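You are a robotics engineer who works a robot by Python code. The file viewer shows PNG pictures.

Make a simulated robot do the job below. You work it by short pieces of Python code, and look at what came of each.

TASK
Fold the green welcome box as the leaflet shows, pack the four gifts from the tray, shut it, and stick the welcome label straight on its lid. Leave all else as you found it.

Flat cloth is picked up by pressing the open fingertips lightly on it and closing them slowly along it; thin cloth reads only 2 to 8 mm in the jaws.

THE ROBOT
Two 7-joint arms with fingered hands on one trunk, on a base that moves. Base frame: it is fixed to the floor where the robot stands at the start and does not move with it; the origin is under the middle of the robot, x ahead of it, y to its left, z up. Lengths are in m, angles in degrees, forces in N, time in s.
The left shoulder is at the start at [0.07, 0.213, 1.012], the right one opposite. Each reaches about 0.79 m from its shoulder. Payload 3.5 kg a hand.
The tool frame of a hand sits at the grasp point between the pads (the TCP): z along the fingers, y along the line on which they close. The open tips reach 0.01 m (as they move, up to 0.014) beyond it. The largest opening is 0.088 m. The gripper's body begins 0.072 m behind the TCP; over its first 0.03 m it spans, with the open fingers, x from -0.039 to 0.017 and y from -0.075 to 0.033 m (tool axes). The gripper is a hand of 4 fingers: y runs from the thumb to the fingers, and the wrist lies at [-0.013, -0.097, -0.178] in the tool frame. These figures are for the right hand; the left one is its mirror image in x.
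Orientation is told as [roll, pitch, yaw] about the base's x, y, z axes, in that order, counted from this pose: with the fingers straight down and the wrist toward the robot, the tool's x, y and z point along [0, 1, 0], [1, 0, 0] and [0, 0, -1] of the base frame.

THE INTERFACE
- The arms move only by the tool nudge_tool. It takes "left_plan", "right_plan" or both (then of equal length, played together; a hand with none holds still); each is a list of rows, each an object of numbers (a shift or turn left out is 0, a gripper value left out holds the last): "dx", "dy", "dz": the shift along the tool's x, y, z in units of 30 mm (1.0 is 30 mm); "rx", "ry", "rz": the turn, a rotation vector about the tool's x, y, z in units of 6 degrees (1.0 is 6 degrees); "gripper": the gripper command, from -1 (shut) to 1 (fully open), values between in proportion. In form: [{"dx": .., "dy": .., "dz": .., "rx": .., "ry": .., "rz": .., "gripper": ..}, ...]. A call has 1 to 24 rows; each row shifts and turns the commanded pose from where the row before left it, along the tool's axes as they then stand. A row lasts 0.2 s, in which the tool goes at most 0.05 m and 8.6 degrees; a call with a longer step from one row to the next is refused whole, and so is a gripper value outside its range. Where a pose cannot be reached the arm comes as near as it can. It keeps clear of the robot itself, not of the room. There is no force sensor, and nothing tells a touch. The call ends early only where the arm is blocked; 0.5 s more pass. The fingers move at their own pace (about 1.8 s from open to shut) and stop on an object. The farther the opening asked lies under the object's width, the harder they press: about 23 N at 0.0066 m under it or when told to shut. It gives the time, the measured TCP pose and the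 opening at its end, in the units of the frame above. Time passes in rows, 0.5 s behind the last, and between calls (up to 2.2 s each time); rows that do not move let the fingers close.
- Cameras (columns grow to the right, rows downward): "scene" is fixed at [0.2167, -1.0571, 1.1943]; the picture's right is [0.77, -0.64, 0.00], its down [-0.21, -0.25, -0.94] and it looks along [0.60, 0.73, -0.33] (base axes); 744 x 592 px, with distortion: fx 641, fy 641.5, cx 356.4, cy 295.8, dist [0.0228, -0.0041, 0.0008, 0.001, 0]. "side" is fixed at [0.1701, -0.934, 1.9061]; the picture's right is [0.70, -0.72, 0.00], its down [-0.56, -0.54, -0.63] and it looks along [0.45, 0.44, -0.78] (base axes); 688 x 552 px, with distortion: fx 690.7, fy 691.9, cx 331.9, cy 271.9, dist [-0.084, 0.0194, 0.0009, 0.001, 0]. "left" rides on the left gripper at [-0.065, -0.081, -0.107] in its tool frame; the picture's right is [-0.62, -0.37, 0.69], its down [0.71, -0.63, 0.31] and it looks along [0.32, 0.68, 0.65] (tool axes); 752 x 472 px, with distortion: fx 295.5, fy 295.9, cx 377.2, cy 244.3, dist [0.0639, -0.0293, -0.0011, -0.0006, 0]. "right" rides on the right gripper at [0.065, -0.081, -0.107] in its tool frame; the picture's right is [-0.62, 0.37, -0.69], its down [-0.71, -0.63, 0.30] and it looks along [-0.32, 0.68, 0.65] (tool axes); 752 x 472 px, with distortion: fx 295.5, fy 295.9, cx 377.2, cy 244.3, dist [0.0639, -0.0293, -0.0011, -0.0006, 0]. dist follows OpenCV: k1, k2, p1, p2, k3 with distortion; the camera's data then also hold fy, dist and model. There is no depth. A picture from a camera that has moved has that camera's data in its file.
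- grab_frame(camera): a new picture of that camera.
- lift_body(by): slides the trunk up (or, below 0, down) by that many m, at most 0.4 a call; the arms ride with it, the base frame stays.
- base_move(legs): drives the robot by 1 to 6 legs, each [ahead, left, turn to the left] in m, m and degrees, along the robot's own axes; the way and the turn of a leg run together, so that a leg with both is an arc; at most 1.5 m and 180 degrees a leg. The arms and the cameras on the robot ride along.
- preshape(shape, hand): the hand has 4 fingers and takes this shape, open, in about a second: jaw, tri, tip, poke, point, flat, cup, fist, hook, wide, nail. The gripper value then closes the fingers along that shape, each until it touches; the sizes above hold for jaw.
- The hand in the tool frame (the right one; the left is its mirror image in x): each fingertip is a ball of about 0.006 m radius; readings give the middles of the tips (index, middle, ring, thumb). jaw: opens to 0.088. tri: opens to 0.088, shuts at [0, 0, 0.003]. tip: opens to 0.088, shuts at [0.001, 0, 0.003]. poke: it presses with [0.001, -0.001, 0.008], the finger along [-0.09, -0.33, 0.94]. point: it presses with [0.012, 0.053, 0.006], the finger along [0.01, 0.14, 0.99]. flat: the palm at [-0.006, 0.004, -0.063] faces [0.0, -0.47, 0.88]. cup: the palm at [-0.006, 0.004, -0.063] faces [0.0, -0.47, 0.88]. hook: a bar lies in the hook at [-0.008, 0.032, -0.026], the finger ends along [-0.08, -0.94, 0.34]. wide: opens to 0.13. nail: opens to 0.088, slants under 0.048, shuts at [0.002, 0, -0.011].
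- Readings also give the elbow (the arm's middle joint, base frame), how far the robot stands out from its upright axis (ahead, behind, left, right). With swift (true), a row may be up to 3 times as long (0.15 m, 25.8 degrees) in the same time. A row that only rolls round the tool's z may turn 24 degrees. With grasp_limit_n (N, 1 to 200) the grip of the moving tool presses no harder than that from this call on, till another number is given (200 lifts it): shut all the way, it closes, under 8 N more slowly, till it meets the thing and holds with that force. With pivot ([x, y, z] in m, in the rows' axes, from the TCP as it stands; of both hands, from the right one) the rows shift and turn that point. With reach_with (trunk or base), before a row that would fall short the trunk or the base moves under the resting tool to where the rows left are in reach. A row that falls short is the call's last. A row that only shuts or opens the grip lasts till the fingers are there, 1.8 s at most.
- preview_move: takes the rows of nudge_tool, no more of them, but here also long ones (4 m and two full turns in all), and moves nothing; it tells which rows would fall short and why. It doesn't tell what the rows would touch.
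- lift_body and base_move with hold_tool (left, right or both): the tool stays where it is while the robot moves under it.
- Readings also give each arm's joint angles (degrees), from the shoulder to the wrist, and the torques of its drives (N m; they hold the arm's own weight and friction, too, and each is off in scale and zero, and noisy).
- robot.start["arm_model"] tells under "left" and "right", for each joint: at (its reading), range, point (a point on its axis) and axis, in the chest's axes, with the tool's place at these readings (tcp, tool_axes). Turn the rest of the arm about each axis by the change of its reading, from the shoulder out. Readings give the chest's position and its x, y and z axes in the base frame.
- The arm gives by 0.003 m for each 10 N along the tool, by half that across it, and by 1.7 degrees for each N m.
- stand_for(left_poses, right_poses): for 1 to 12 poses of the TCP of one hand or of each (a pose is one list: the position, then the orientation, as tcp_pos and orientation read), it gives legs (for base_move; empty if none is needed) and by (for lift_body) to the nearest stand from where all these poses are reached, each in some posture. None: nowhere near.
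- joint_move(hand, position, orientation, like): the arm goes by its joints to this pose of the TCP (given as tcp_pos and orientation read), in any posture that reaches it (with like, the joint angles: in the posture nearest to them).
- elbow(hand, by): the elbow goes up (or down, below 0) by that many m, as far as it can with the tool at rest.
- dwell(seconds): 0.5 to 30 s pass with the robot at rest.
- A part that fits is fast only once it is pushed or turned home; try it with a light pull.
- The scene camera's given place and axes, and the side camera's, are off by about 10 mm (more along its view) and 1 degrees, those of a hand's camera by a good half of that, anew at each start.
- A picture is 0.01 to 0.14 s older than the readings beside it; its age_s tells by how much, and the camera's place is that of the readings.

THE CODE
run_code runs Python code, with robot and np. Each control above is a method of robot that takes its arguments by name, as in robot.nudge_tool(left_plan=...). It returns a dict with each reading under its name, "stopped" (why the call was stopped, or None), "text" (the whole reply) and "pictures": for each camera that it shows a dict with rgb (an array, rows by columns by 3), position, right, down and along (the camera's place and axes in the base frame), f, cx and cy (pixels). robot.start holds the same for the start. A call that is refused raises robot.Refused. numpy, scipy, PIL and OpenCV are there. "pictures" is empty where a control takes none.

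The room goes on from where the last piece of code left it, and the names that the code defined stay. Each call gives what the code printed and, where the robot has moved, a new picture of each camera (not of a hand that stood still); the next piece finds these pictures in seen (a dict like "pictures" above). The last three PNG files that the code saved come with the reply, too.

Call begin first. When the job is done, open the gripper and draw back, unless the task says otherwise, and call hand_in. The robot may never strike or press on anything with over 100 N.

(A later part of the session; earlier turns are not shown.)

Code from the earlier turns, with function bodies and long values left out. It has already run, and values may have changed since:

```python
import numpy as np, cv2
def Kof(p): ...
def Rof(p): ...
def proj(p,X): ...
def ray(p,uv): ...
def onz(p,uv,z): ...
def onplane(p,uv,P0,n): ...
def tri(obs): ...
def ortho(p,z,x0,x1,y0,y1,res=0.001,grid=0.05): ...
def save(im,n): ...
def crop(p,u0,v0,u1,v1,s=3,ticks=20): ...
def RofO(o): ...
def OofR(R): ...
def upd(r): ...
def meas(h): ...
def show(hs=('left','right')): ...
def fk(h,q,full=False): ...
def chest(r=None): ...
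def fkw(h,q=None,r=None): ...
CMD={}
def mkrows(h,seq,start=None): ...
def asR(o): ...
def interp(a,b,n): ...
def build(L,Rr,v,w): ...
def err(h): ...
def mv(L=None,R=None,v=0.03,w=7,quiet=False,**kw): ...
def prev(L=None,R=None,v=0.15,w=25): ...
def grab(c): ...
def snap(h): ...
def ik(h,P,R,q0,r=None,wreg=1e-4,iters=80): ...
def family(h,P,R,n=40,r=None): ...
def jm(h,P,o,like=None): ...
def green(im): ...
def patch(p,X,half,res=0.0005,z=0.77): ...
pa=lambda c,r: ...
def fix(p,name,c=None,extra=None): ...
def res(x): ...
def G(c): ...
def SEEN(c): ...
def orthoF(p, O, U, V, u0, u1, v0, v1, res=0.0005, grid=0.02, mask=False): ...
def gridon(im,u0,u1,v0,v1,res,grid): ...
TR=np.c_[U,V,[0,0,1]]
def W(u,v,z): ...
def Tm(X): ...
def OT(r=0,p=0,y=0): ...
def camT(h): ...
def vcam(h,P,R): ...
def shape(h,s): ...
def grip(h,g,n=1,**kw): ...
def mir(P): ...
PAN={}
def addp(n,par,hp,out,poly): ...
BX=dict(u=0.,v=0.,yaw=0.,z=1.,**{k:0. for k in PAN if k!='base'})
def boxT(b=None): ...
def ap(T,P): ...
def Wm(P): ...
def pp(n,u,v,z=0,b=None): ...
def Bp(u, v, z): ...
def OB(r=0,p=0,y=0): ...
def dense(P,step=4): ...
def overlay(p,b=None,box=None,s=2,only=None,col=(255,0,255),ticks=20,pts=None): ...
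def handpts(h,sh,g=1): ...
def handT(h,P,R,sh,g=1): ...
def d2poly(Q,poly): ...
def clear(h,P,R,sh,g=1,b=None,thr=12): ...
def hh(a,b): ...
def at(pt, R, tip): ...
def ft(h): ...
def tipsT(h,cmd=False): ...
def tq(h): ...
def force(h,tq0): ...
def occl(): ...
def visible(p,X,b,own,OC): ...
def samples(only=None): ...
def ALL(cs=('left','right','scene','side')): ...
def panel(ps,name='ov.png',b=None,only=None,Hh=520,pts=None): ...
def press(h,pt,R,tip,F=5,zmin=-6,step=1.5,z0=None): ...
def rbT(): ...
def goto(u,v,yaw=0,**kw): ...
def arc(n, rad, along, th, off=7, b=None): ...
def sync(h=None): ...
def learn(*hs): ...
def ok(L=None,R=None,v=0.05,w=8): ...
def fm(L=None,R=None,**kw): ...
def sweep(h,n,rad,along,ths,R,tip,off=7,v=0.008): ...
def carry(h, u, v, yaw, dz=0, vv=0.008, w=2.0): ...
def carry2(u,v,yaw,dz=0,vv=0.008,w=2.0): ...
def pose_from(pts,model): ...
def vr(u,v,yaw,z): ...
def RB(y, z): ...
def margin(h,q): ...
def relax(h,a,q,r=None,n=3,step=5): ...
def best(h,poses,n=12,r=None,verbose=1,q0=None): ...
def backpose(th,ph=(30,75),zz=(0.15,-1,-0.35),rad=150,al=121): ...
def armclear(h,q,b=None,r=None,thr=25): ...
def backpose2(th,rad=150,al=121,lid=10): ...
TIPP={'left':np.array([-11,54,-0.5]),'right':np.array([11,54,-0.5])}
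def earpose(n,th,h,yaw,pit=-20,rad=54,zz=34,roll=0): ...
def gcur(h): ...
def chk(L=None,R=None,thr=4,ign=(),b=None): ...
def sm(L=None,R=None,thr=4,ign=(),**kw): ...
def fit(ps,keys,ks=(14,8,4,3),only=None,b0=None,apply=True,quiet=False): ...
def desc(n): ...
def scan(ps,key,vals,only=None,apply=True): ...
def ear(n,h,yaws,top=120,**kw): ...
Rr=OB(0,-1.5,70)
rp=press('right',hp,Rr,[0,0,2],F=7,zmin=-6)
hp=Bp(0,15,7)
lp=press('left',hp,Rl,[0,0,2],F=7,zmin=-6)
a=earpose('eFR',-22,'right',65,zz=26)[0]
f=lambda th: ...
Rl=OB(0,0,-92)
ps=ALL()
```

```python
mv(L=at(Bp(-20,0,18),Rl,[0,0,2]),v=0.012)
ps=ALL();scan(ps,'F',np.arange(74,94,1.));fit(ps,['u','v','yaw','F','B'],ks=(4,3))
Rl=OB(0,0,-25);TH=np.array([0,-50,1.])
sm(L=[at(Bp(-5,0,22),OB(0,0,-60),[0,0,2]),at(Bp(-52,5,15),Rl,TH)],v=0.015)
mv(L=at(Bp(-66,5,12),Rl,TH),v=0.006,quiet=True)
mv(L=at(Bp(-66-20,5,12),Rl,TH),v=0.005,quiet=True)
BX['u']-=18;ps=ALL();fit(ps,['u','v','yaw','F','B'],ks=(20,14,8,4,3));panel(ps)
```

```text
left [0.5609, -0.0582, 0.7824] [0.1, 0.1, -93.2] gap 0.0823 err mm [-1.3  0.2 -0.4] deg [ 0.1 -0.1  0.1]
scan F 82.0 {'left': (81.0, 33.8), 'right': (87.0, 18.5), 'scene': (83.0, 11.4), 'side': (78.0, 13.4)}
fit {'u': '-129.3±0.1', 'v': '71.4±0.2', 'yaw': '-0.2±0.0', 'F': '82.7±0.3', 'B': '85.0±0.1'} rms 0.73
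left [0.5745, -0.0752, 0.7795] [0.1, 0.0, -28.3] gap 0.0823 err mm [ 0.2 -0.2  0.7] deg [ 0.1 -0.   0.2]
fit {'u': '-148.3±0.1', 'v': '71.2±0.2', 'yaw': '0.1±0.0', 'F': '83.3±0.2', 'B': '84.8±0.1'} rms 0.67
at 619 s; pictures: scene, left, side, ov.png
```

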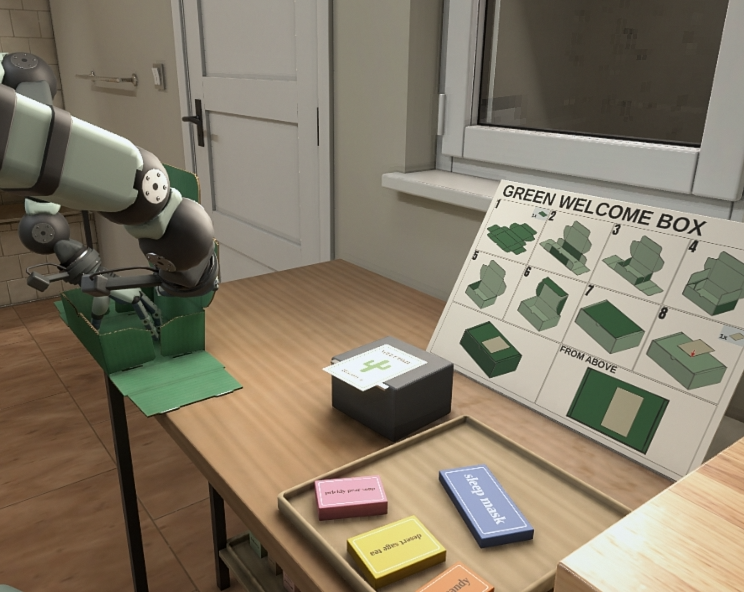

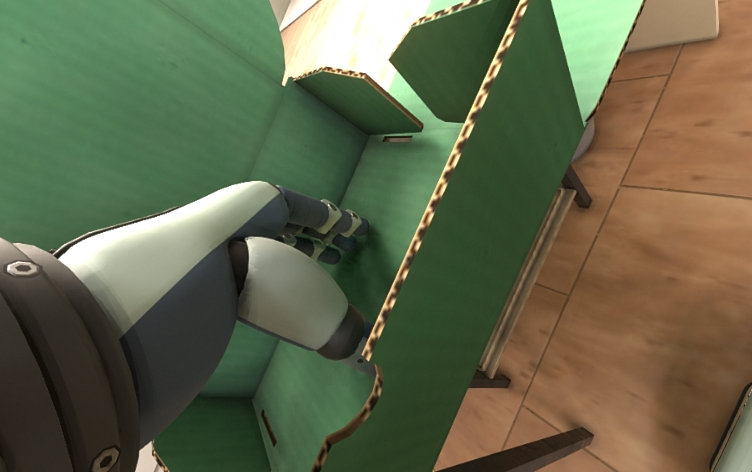

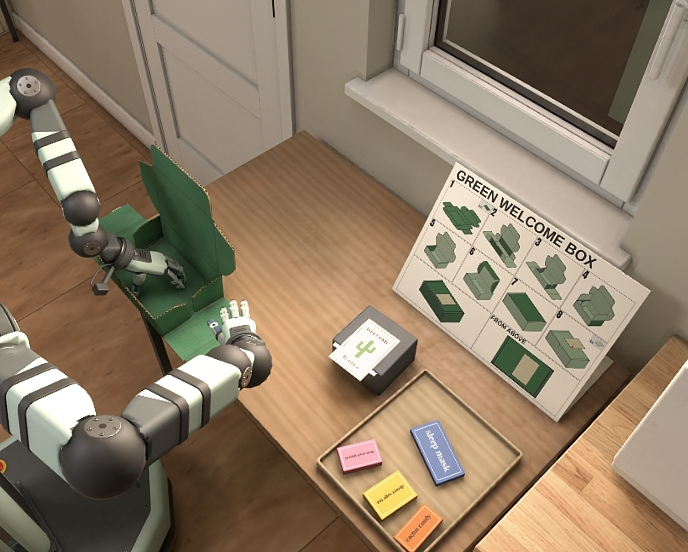

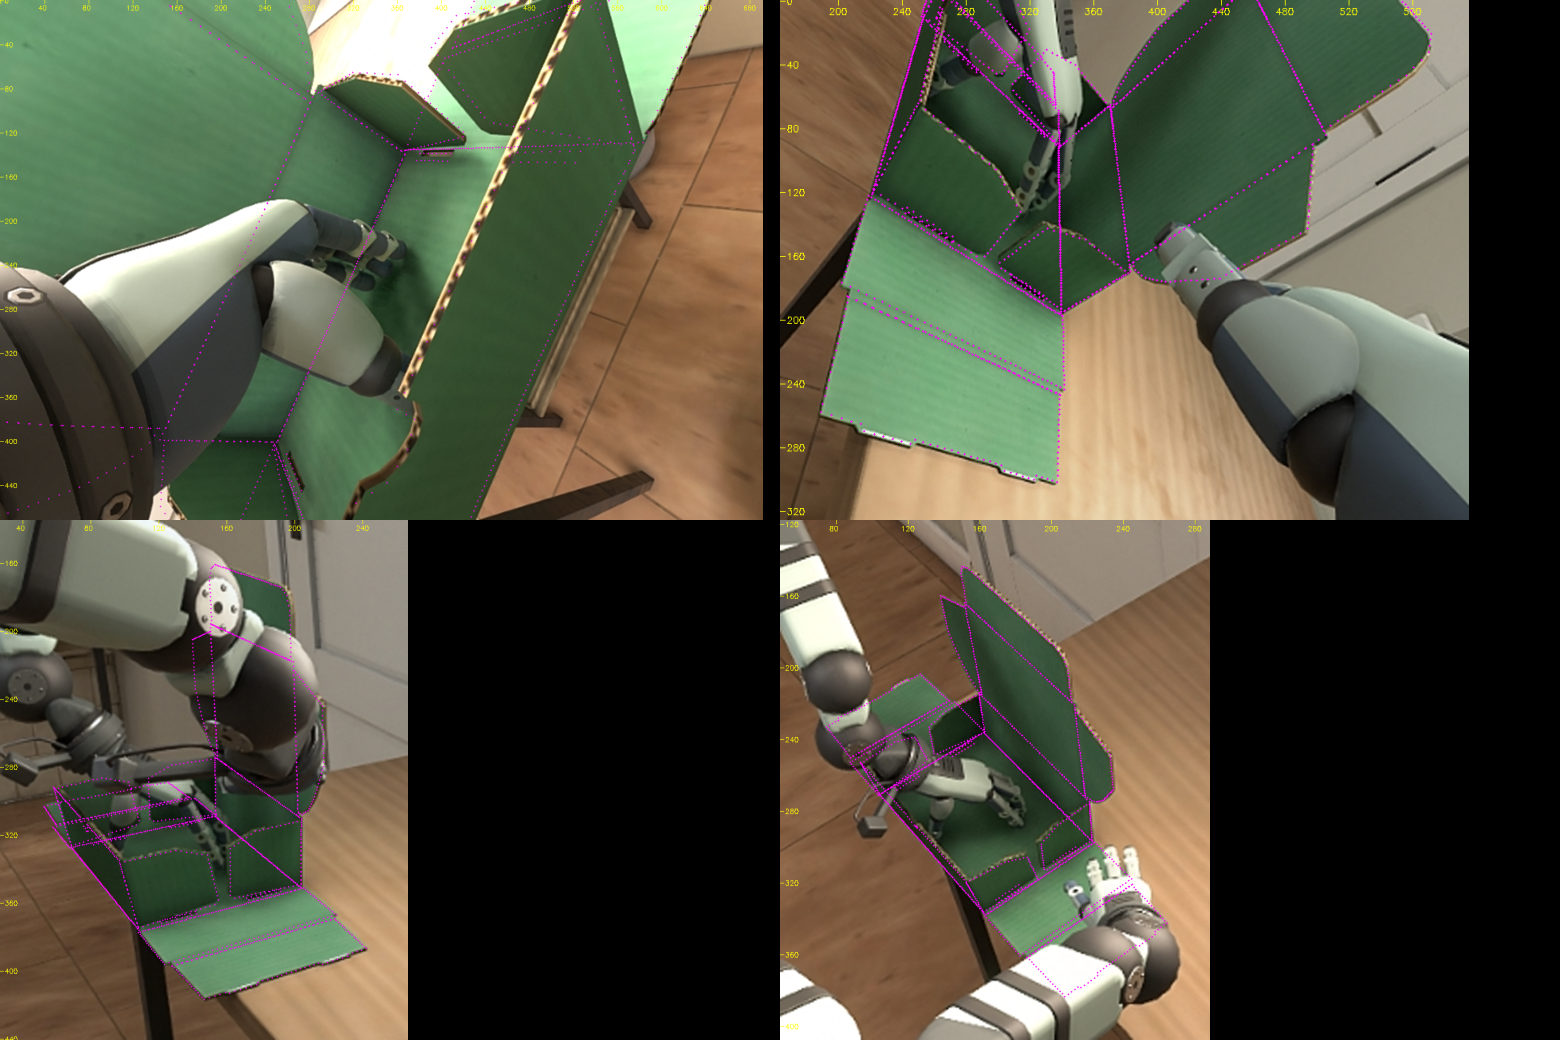

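```python
mv(L=at(Bp(-55,5,15),Rl,TH),v=0.008,quiet=True)
sm(L=at(Bp(-55,5,100),Rl,TH),v=0.02)
goto(-690,60)
def hinges(b,n):   # outward normal (table frame) of panel n's outer face
    return -boxT(b)[n][:3,2]
def touchpose(h,a,b,names,dirn,sh,g=1,gap=0.):
    # slide pose a along dirn (table frame, pointing away from the panels) until the hand just touches them
    T=boxT(b);Q,r,nm=handT(h,*a,sh,g);dirn=np.array(dirn,float)
    def d(s): return min((d2poly(ap(np.linalg.inv(T[k]),Q+dirn*s),PAN[k]['poly'])-r-1).min() for k in names)
    s=45.
    for _ in range(40):
        x=d(s)-gap
        if x<0.15 or s<-30:break
        s-=x
    return (a[0]+TR@dirn*s/1000,a[1]),s
TIPFR=np.array([10,81,-20.])   # right index in the flat hand
def sidepose(th,s=-1):
    k='R' if s<0 else 'L';h='right' if s<0 else 'left'
    yaw=-s*np.interp(th,[10,70],[10,55]);uu=np.interp(th,[10,60],[-63,-45])
    p,bb=arc('S'+k,55,uu,th);a=at(p,OB(0,-14,yaw),TIPFR*[-s,1,1])
    a,sft=touchpose(h,a,bb,['S'+k,'T'+k,'I'+k],hinges(bb,'S'+k),'flat');return a,bb,sft
Rl=OB(0,-1.5,-65);hp=Bp(5,10,7)
for th in(0,10,20,35,50,70,89):
    a,bb,sft=sidepose(th);print(th,round(sft,1),clear('right',*a,'flat',b=bb,thr=8),hh((*at(hp,Rl,[0,0,2]),'jaw'),(*a,'flat')))
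a0=sidepose(0)[0];a0=(a0[0]+[0,0,-0.008],a0[1]);pre=(a0[0]-TR@[0.04,0,0],a0[1])
q=best('right',[(pre[0]+[0,0,0.1],pre[1]),pre,a0]+[sidepose(t)[0] for t in(20,50,70,89)],verbose=3);show()
```

```text
left [0.5512, -0.0755, 0.8629] [0.2, -0.1, -28.3] gap 0.0877 err mm [-1.1 -1.4 -0.9] deg [ 0.1 -0.2  0.2]
base [-690.4334   62.7819   -0.0166] None
0 18.3 {'SR': (1.6, 'middle'), 'TR': (0.1, 'middle'), 'IR': (0.3, 'middle'), 'table': (0.1, 'middle')} (149.7, 'index', 'index')
10 13.9 {'SR': (0.1, 'index'), 'TR': (0.5, 'middle'), 'IR': (0.2, 'middle'), 'table': (0.0, 'middle')} (149.0, 'index', 'index')
20 14.0 {'SR': (0.0, 'index'), 'TR': (2.2, 'index'), 'IR': (1.9, 'middle'), 'table': (-5.7, 'middle')} (146.2, 'index', 'index')
35 8.7 {'SR': (1.3, 'index'), 'TR': (0.1, 'index'), 'IR': (0.1, 'index')} (137.6, 'index', 'index')
50 1.6 {'SR': (-0.0, 'index'), 'TR': (0.1, 'index'), 'IR': (0.7, 'index')} (124.4, 'index', 'middle')
70 -0.7 {'SR': (0.0, 'index'), 'TR': (3.9, 'index'), 'IR': (6.2, 'index')} (103.3, 'index', 'middle')
89 -1.0 {'eFR': (-1.4, 'index'), 'SR': (0.0, 'index'), 'TR': (7.0, 'index')} (87.9, 'index', 'middle')
  right 6 [  81.   46.   19.  138.  -78.   59. -129.] [108.  29.  -1. 105. -43.   4. -85.] 247
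  right 5 [  64.   61.   46.  139.  -59.   58. -133.] [108.  30.  -0. 105. -42.   4. -85.] 240
  right 5 [  27.   67.   92.  139.  -41.   57. -137.] [108.  28.  -2. 105. -44.   5. -84.] 225
left [0.4399, -0.0807, 0.8627] [0.2, 0.1, -28.2] gap 0.0877 jaw q [110.7, 8.4, 59.8, 120.5, 52.1, 32.0, -8.2] elb [0.387, 0.1715, 1.2293]
right [0.4105, -0.3726, 0.884] [-0.1, -9.9, 58.9] gap 0.0 flat q [162.2, 76.3, -5.3, 112.9, 21.9, -28.4, -115.0] elb [0.1111, -0.5455, 1.197]
t 623.0 stopped None base [0.0213, -0.0357, -3.3] chest [0.0239, -0.0403, 1.141]
at 623 s; pictures: scene, right, left, side
```

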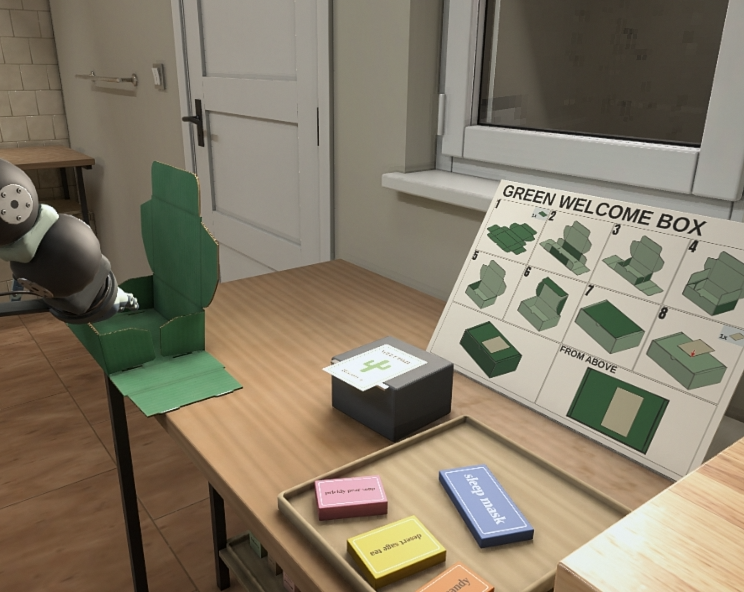

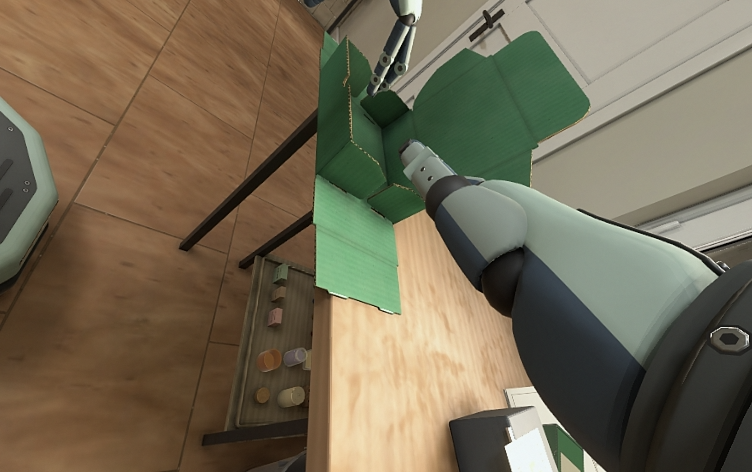

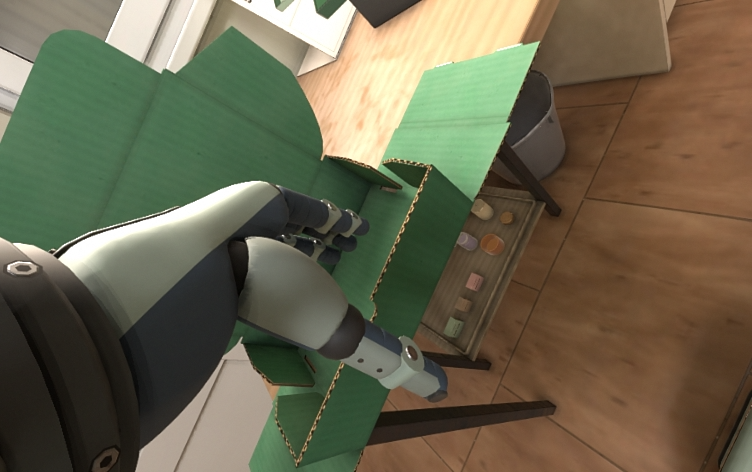

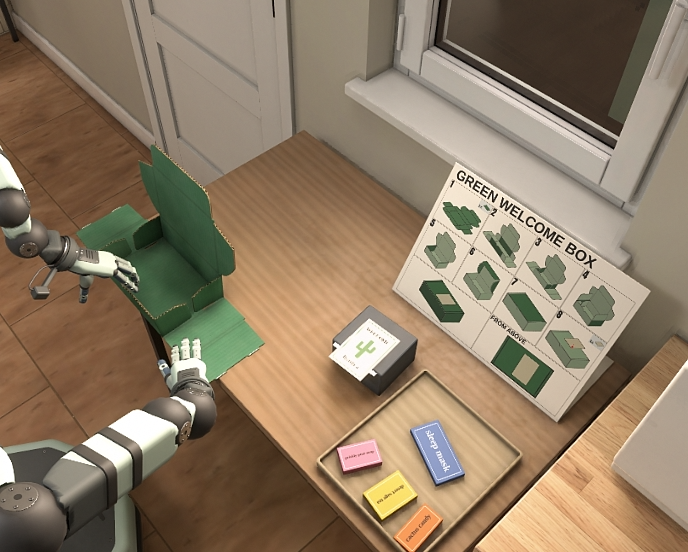

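```python
r=upd(robot.lift_body(by=0.04));sync()
def sidepose(th,s=-1):
    k='R' if s<0 else 'L';h='right' if s<0 else 'left'
    yaw=-s*np.interp(th,[25,70],[18,55]);uu=np.interp(th,[28,60],[-68,-45])
    p,bb=arc('S'+k,54,uu,th);a=at(p,OB(0,-12,yaw),TIPFR*[-s,1,1])
    a,sft=touchpose(h,a,bb,['S'+k,'T'+k,'I'+k],hinges(bb,'S'+k),'flat');return a,bb,sft
for th in(0,10,20,30,40,50,70,88):
    a,bb,sft=sidepose(th);print(th,round(sft,1),clear('right',*a,'flat',b=bb,thr=8))
a0=sidepose(0)[0];a0=(a0[0]+[0,0,-0.008],a0[1]);pre=(a0[0]-TR@[0.03,0,0],a0[1]);preh=(pre[0]+TR@[0,-0.03,0.07],pre[1])
q=best('right',[preh,pre,a0]+[sidepose(t)[0] for t in(20,50,70,88)],verbose=3)
sm(L=at(hp+[0,0,95],Rl,[0,0,2]));sm(L=at(hp+[0,0,50],Rl,[0,0,2]),quiet=True)
print(ok(R=[preh,pre,a0]+[sidepose(t)[0] for t in(20,50,70,88)]))
```

```text
0 17.8 {'SR': (1.4, 'middle'), 'TR': (0.1, 'middle'), 'IR': (0.2, 'ring'), 'table': (2.7, 'middle')}
10 13.2 {'SR': (1.4, 'index'), 'TR': (0.3, 'middle'), 'IR': (0.1, 'middle'), 'table': (2.7, 'middle')}
20 10.0 {'SR': (0.1, 'index'), 'TR': (2.0, 'middle'), 'IR': (1.3, 'middle'), 'table': (3.2, 'middle')}
30 8.7 {'SR': (0.0, 'index'), 'TR': (2.7, 'index'), 'IR': (3.4, 'middle')}
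40 6.4 {'SR': (0.2, 'index'), 'TR': (0.0, 'index'), 'IR': (0.8, 'index')}
50 2.2 {'SR': (-0.0, 'index'), 'TR': (0.2, 'index'), 'IR': (0.5, 'index')}
70 -0.6 {'SR': (0.0, 'index'), 'TR': (3.9, 'index'), 'IR': (6.3, 'index')}
88 -0.9 {'eFR': (-0.4, 'index'), 'SR': (0.0, 'index'), 'TR': (7.1, 'index')}
  right 22 [ 90.  38.   0. 122. -62.  45. -98.] [101.  32.   5. 100. -38.   4. -87.] 303
  right 20 [  80.   61.   27.  124.  -41.   39. -108.] [101.  31.   4. 100. -39.   4. -87.] 302
  right 20 [  58.   70.   57.  124.  -29.   37. -115.] [102.  30.   3. 100. -40.   5. -86.] 300
left [0.568, -0.0483, 0.8671] [0.1, -1.8, -68.1] gap 0.0877 err mm [-0.5  0.3  0.3] deg [-0.2 -0.2  0.1]
True
at 627 s; pictures: scene, right, left, side
```

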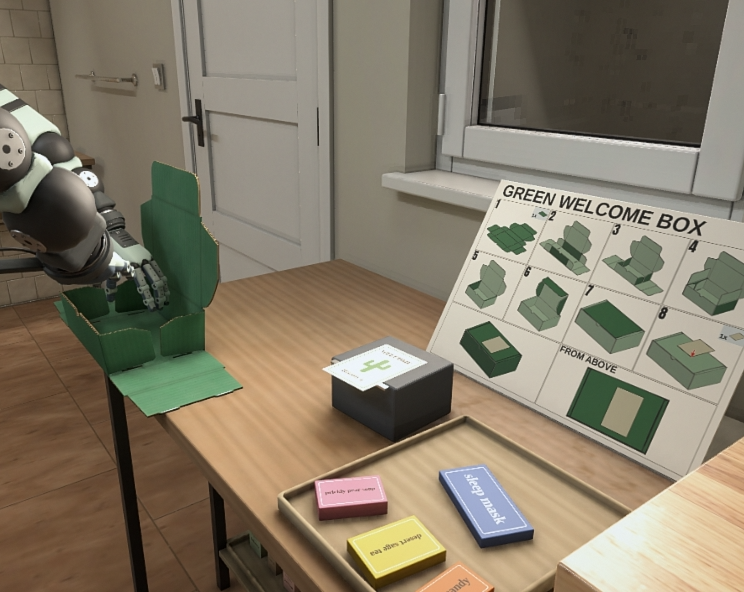

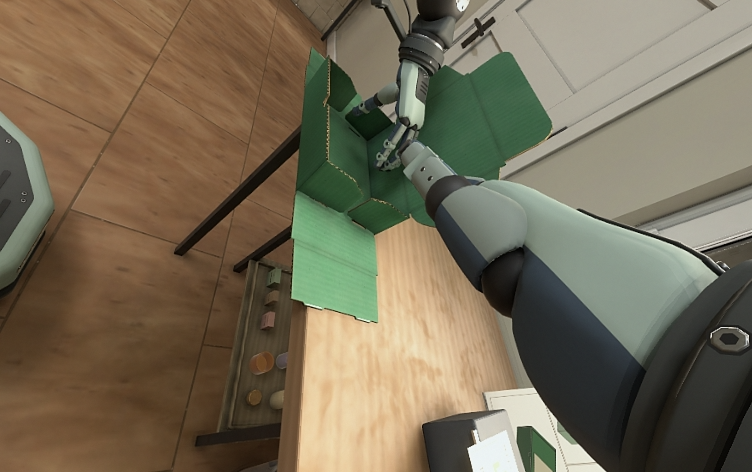

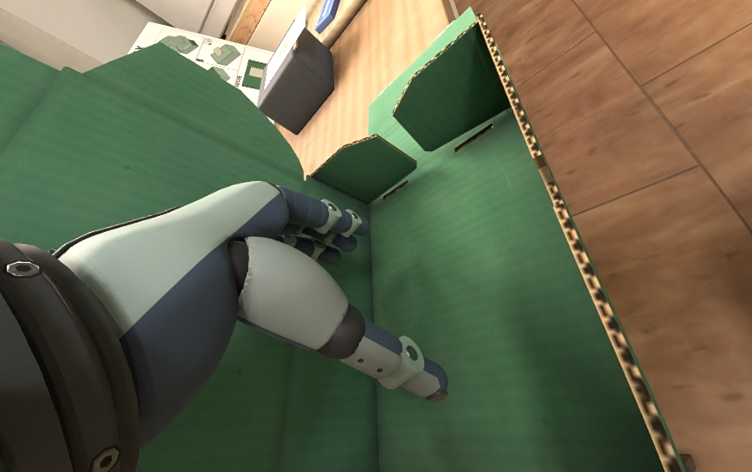

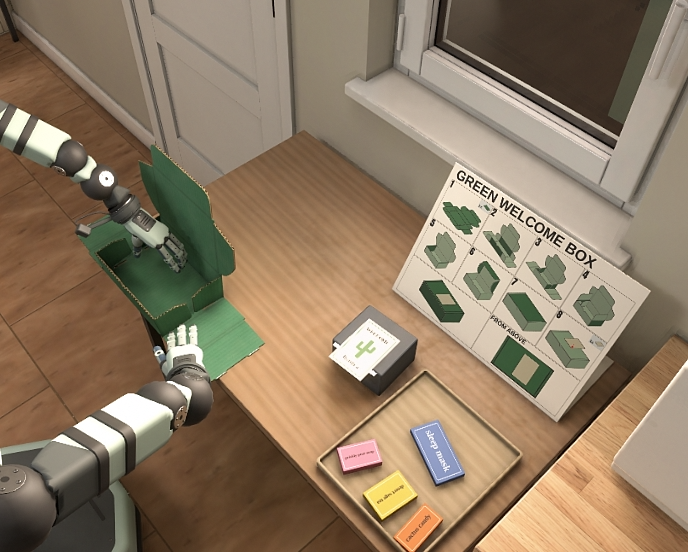

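```python
hp=Bp(2,-20,7)
sm(L=at(hp+[0,0,20],Rl,[0,0,2]),R=(preh[0]+[0,0,0.03],preh[1]),v=0.03)
lp=press('left',hp,Rl,[0,0,2],F=7,zmin=-7)
sm(R=preh,quiet=True);sm(R=pre)
ps=ALL();fit(ps,['u','v','yaw','F','B'],ks=(8,4,3))
a0=sidepose(0)[0];a0=(a0[0]+[0,0,-0.007],a0[1]);sm(R=a0,thr=1,v=0.008)
mv(R=[sidepose(t)[0] for t in(0,8,15,22,30,40)],v=0.007)
ps=ALL();scan(ps,'SR',np.arange(0,60,3.));panel(ps)
```

```text
left [0.5647, -0.0774, 0.7916] [-0.1, -1.5, -68.1] gap 0.0877 err mm [ 0.8  1.  -0.2] deg [-0.   0.1  0.1]
right [0.3835, -0.2824, 0.7974] [0.1, -11.7, 14.8] gap 0.0 err mm [-0.5 -1.5  2.8] deg [0.  0.3 0. ]
left pressed dz -4.0 F [-1.   1.2  7.6]
right [0.3859, -0.2524, 0.6954] [0.3, -12.1, 14.8] gap 0.0 err mm [ 0.2 -1.5  0.8] deg [ 0.3 -0.   0.1]
fit {'u': '-148.2±0.1', 'v': '71.0±0.1', 'yaw': '0.1±0.0', 'F': '83.5±0.2', 'B': '84.8±0.1'} rms 0.72
right [0.415, -0.2522, 0.6952] [0.3, -12.1, 14.8] gap 0.0 err mm [-0.9  0.7 -0.4] deg [ 0.3 -0.   0. ]
right [0.4336, -0.2637, 0.7494] [0.0, -11.7, 27.2] gap 0.0 err mm [ 1.1 -0.  -2.4] deg [-0.1  0.3  0. ]
scan SR 57.0 {'left': (45.0, 17.4), 'right': (57.0, 5.9), 'scene': (54.0, 59.7), 'side': (15.0, 23.3)}
at 644 s; pictures: scene, right, left, side, ov.png
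```

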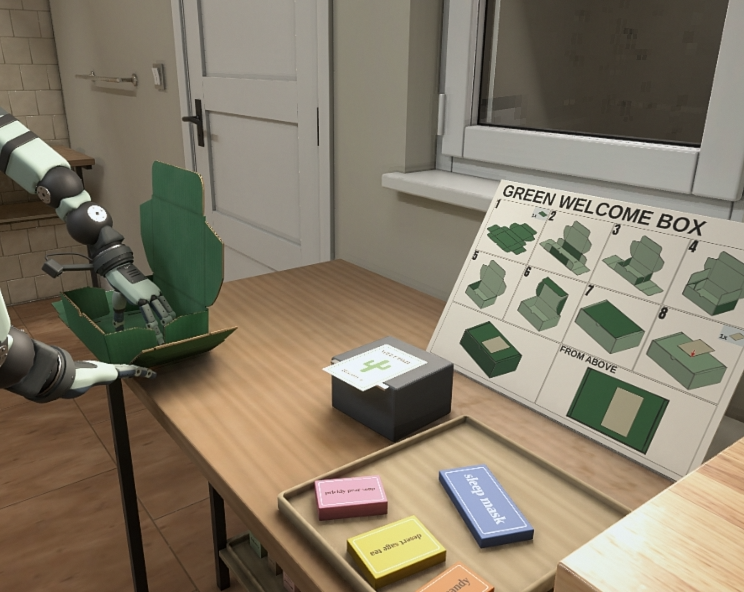

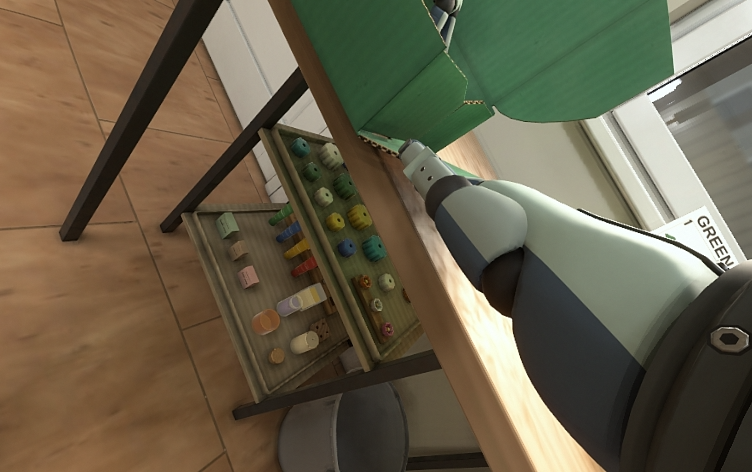

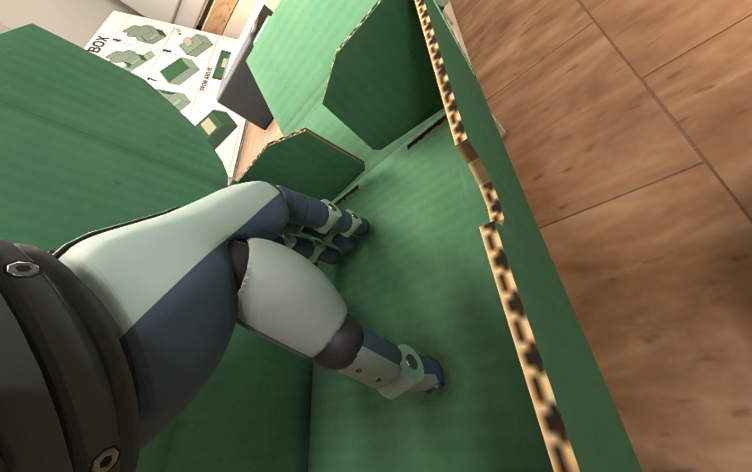

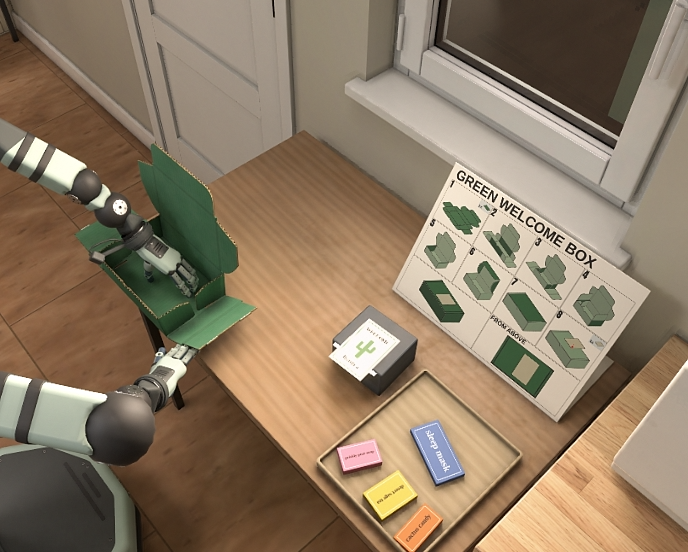

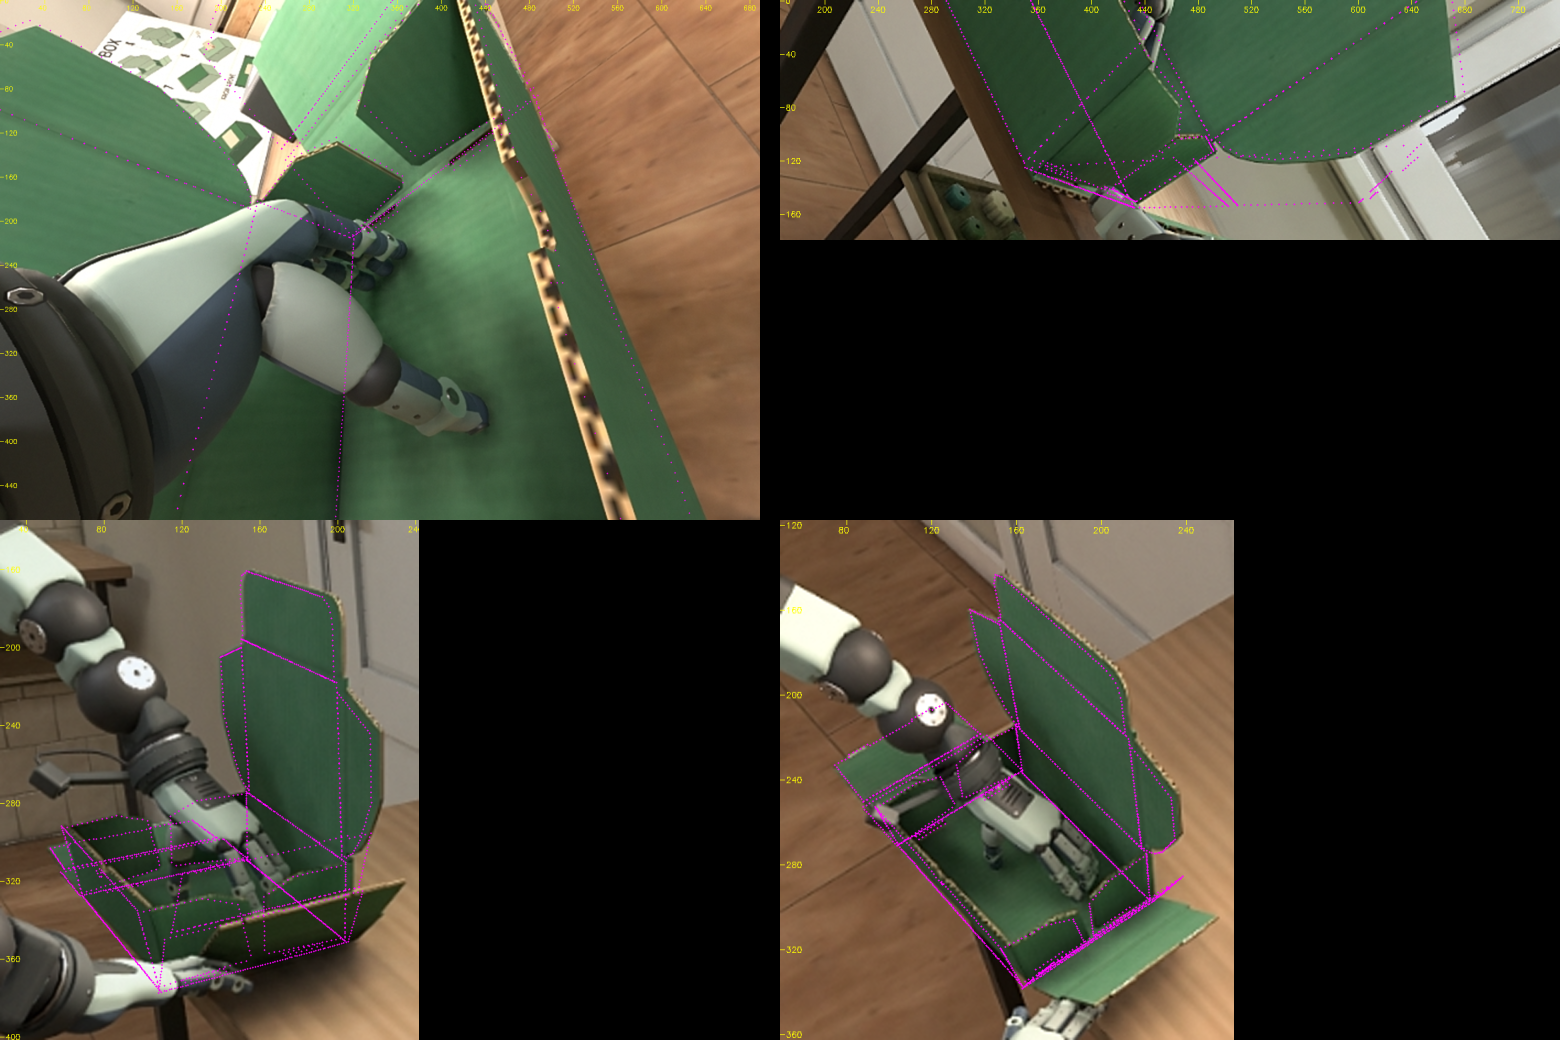

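```python
BX['SR']=35;fit(ps,['u','v','yaw','SR','F','B'],ks=(14,8,4,3))
mv(R=[sidepose(t)[0] for t in(45,52,60,68,76,83,88)],v=0.007)
BX['SR']=84;ps=ALL();fit(ps,['u','v','yaw','SR','F','B'],ks=(14,8,4,3));panel(ps)
```

```text
fit {'u': '-145.4±0.2', 'v': '68.6±0.2', 'yaw': '1.6±0.1', 'SR': '38.5±0.1', 'F': '83.9±0.2', 'B': '84.4±0.1'} rms 0.75
right [0.4807, -0.2498, 0.7809] [0.3, -12.2, 53.0] gap 0.0 err mm [ 0.3 -0.4 -0.3] deg [ 0.3  0.1 -0.3]
fit {'u': '-146.8±0.2', 'v': '69.0±0.2', 'yaw': '2.0±0.1', 'SR': '89.4±0.2', 'F': '84.3±0.2', 'B': '84.1±0.1'} rms 0.72
at 651 s; pictures: scene, right, side, ov.png
```

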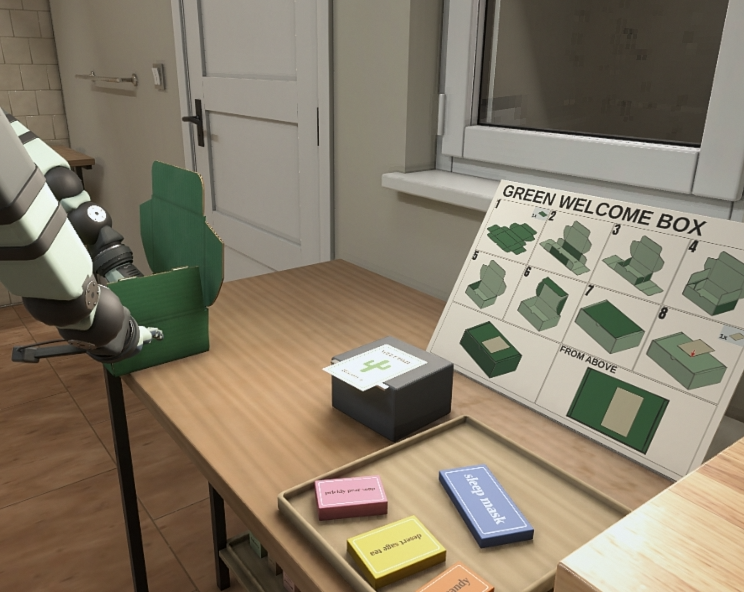

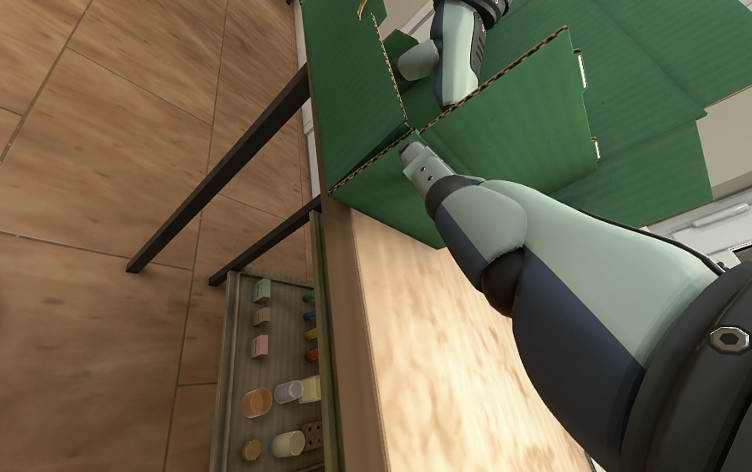

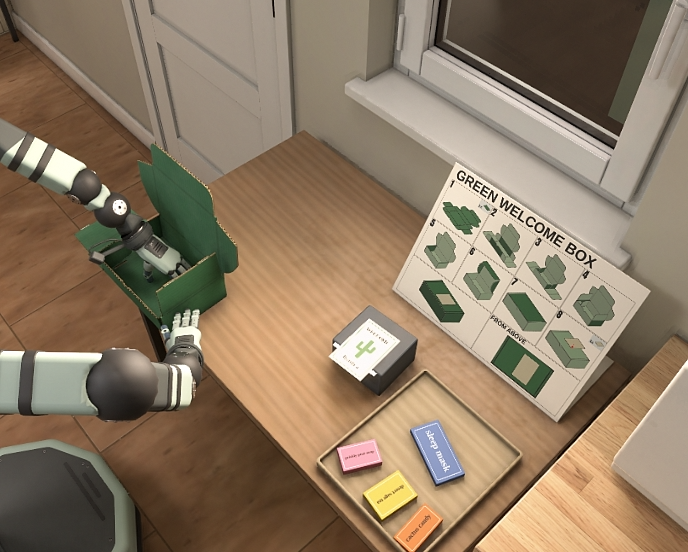

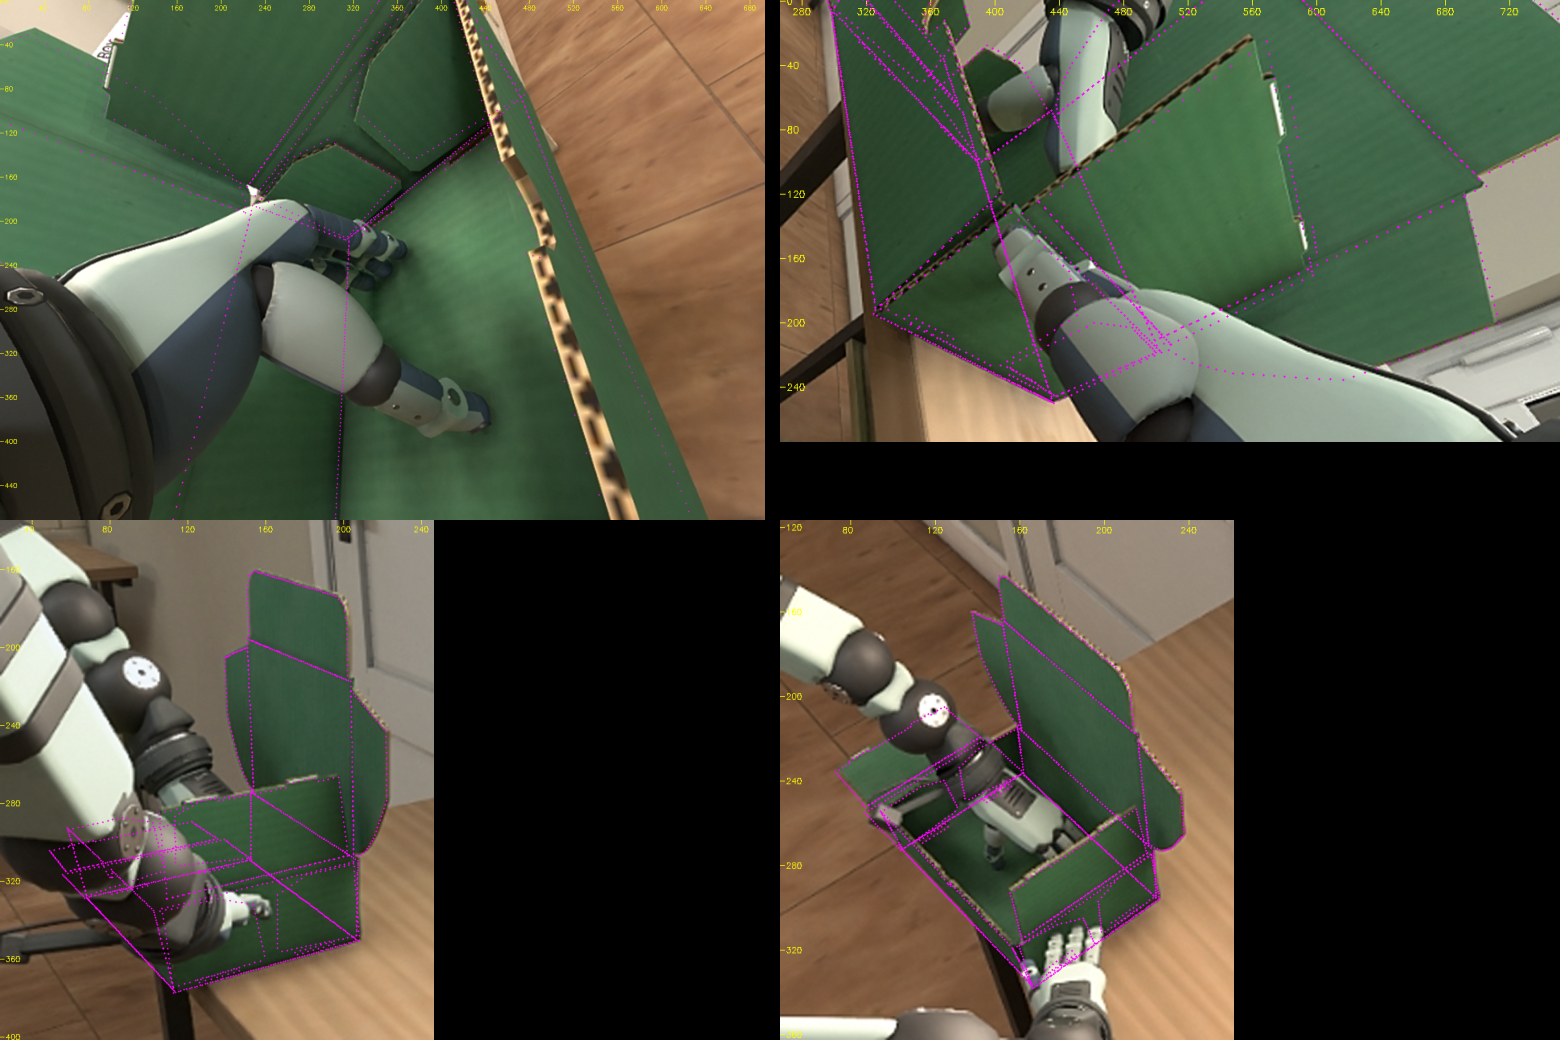

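```python
mv(R=[sidepose(t)[0] for t in(80,70,60,50,42)],v=0.01,quiet=True)
ps=ALL();scan(ps,'SR',np.arange(50,75,2.))
mv(L=at(lp+[0,0,22],Rl,[0,0,2]),v=0.008,quiet=True);sm(L=[at(Bp(0,0,60),Rl,[0,0,2]),at(Bp(-10,30,110),Rl,[0,0,2]),at(Bp(-60,200,130),Rl,[0,0,2])])
Rr=OB(0,-10,8);TM=np.array([-9,88.5,-17.])
sm(R=[(CMD['right'][0]-TR@[0.06,0,0],None),at(Bp(-125,-100,35),OB(0,-10,25),TM),at(Bp(-105,5,30),Rr,TM)])
ps=ALL();fit(ps,['u','v','yaw','SR','F','B'],ks=(8,4,3))
for k in range(2):
    vv=5+np.clip(BX['yaw']*4,-25,25)
    mv(R=[at(Bp(-92,vv,30),Rr,TM),at(Bp(-82+25,vv,30),Rr,TM)],v=0.006,quiet=True)
    BX['u']+=23;ps=ALL();fit(ps,['u','v','yaw','F'],ks=(20,14,8,4,3))
    mv(R=at(Bp(-95,vv,30),Rr,TM),v=0.01,quiet=True)
ps=ALL();fit(ps,['u','v','yaw','SR','F','B'],ks=(8,4,3));panel(ps)
```

```text
scan SR 64.0 {'left': (62.0, 5.4), 'right': (64.0, 37.6), 'scene': (64.0, 28.0), 'side': (72.0, 47.3)}
left [0.5099, 0.1404, 0.8943] [-0.1, -1.8, -68.1] gap 0.0866 err mm [ 0.8 -0.4 -0.5] deg [-0.3 -0.   0.1]
right [0.3748, -0.0522, 0.7608] [0.0, -9.7, 7.0] gap 0.0 err mm [-0.1  1.8  0.1] deg [-0.   0.3  0.3]
fit {'u': '-148.2±0.2', 'v': '68.1±0.2', 'yaw': '1.5±0.1', 'SR': '66.2±0.2', 'F': '86.3±0.2', 'B': '83.8±0.1'} rms 0.83
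fit {'u': '-122.0±0.1', 'v': '67.7±0.2', 'yaw': '2.4±0.1', 'F': '87.8±0.2'} rms 0.92
fit {'u': '-95.6±0.2', 'v': '70.4±0.2', 'yaw': '2.7±0.1', 'F': '87.1±0.2'} rms 0.83
fit {'u': '-97.4±0.2', 'v': '70.7±0.2', 'yaw': '2.6±0.1', 'SR': '64.5±0.2', 'F': '88.5±0.3', 'B': '83.3±0.1'} rms 0.86
at 670 s; pictures: scene, right, left, side, ov.png
```

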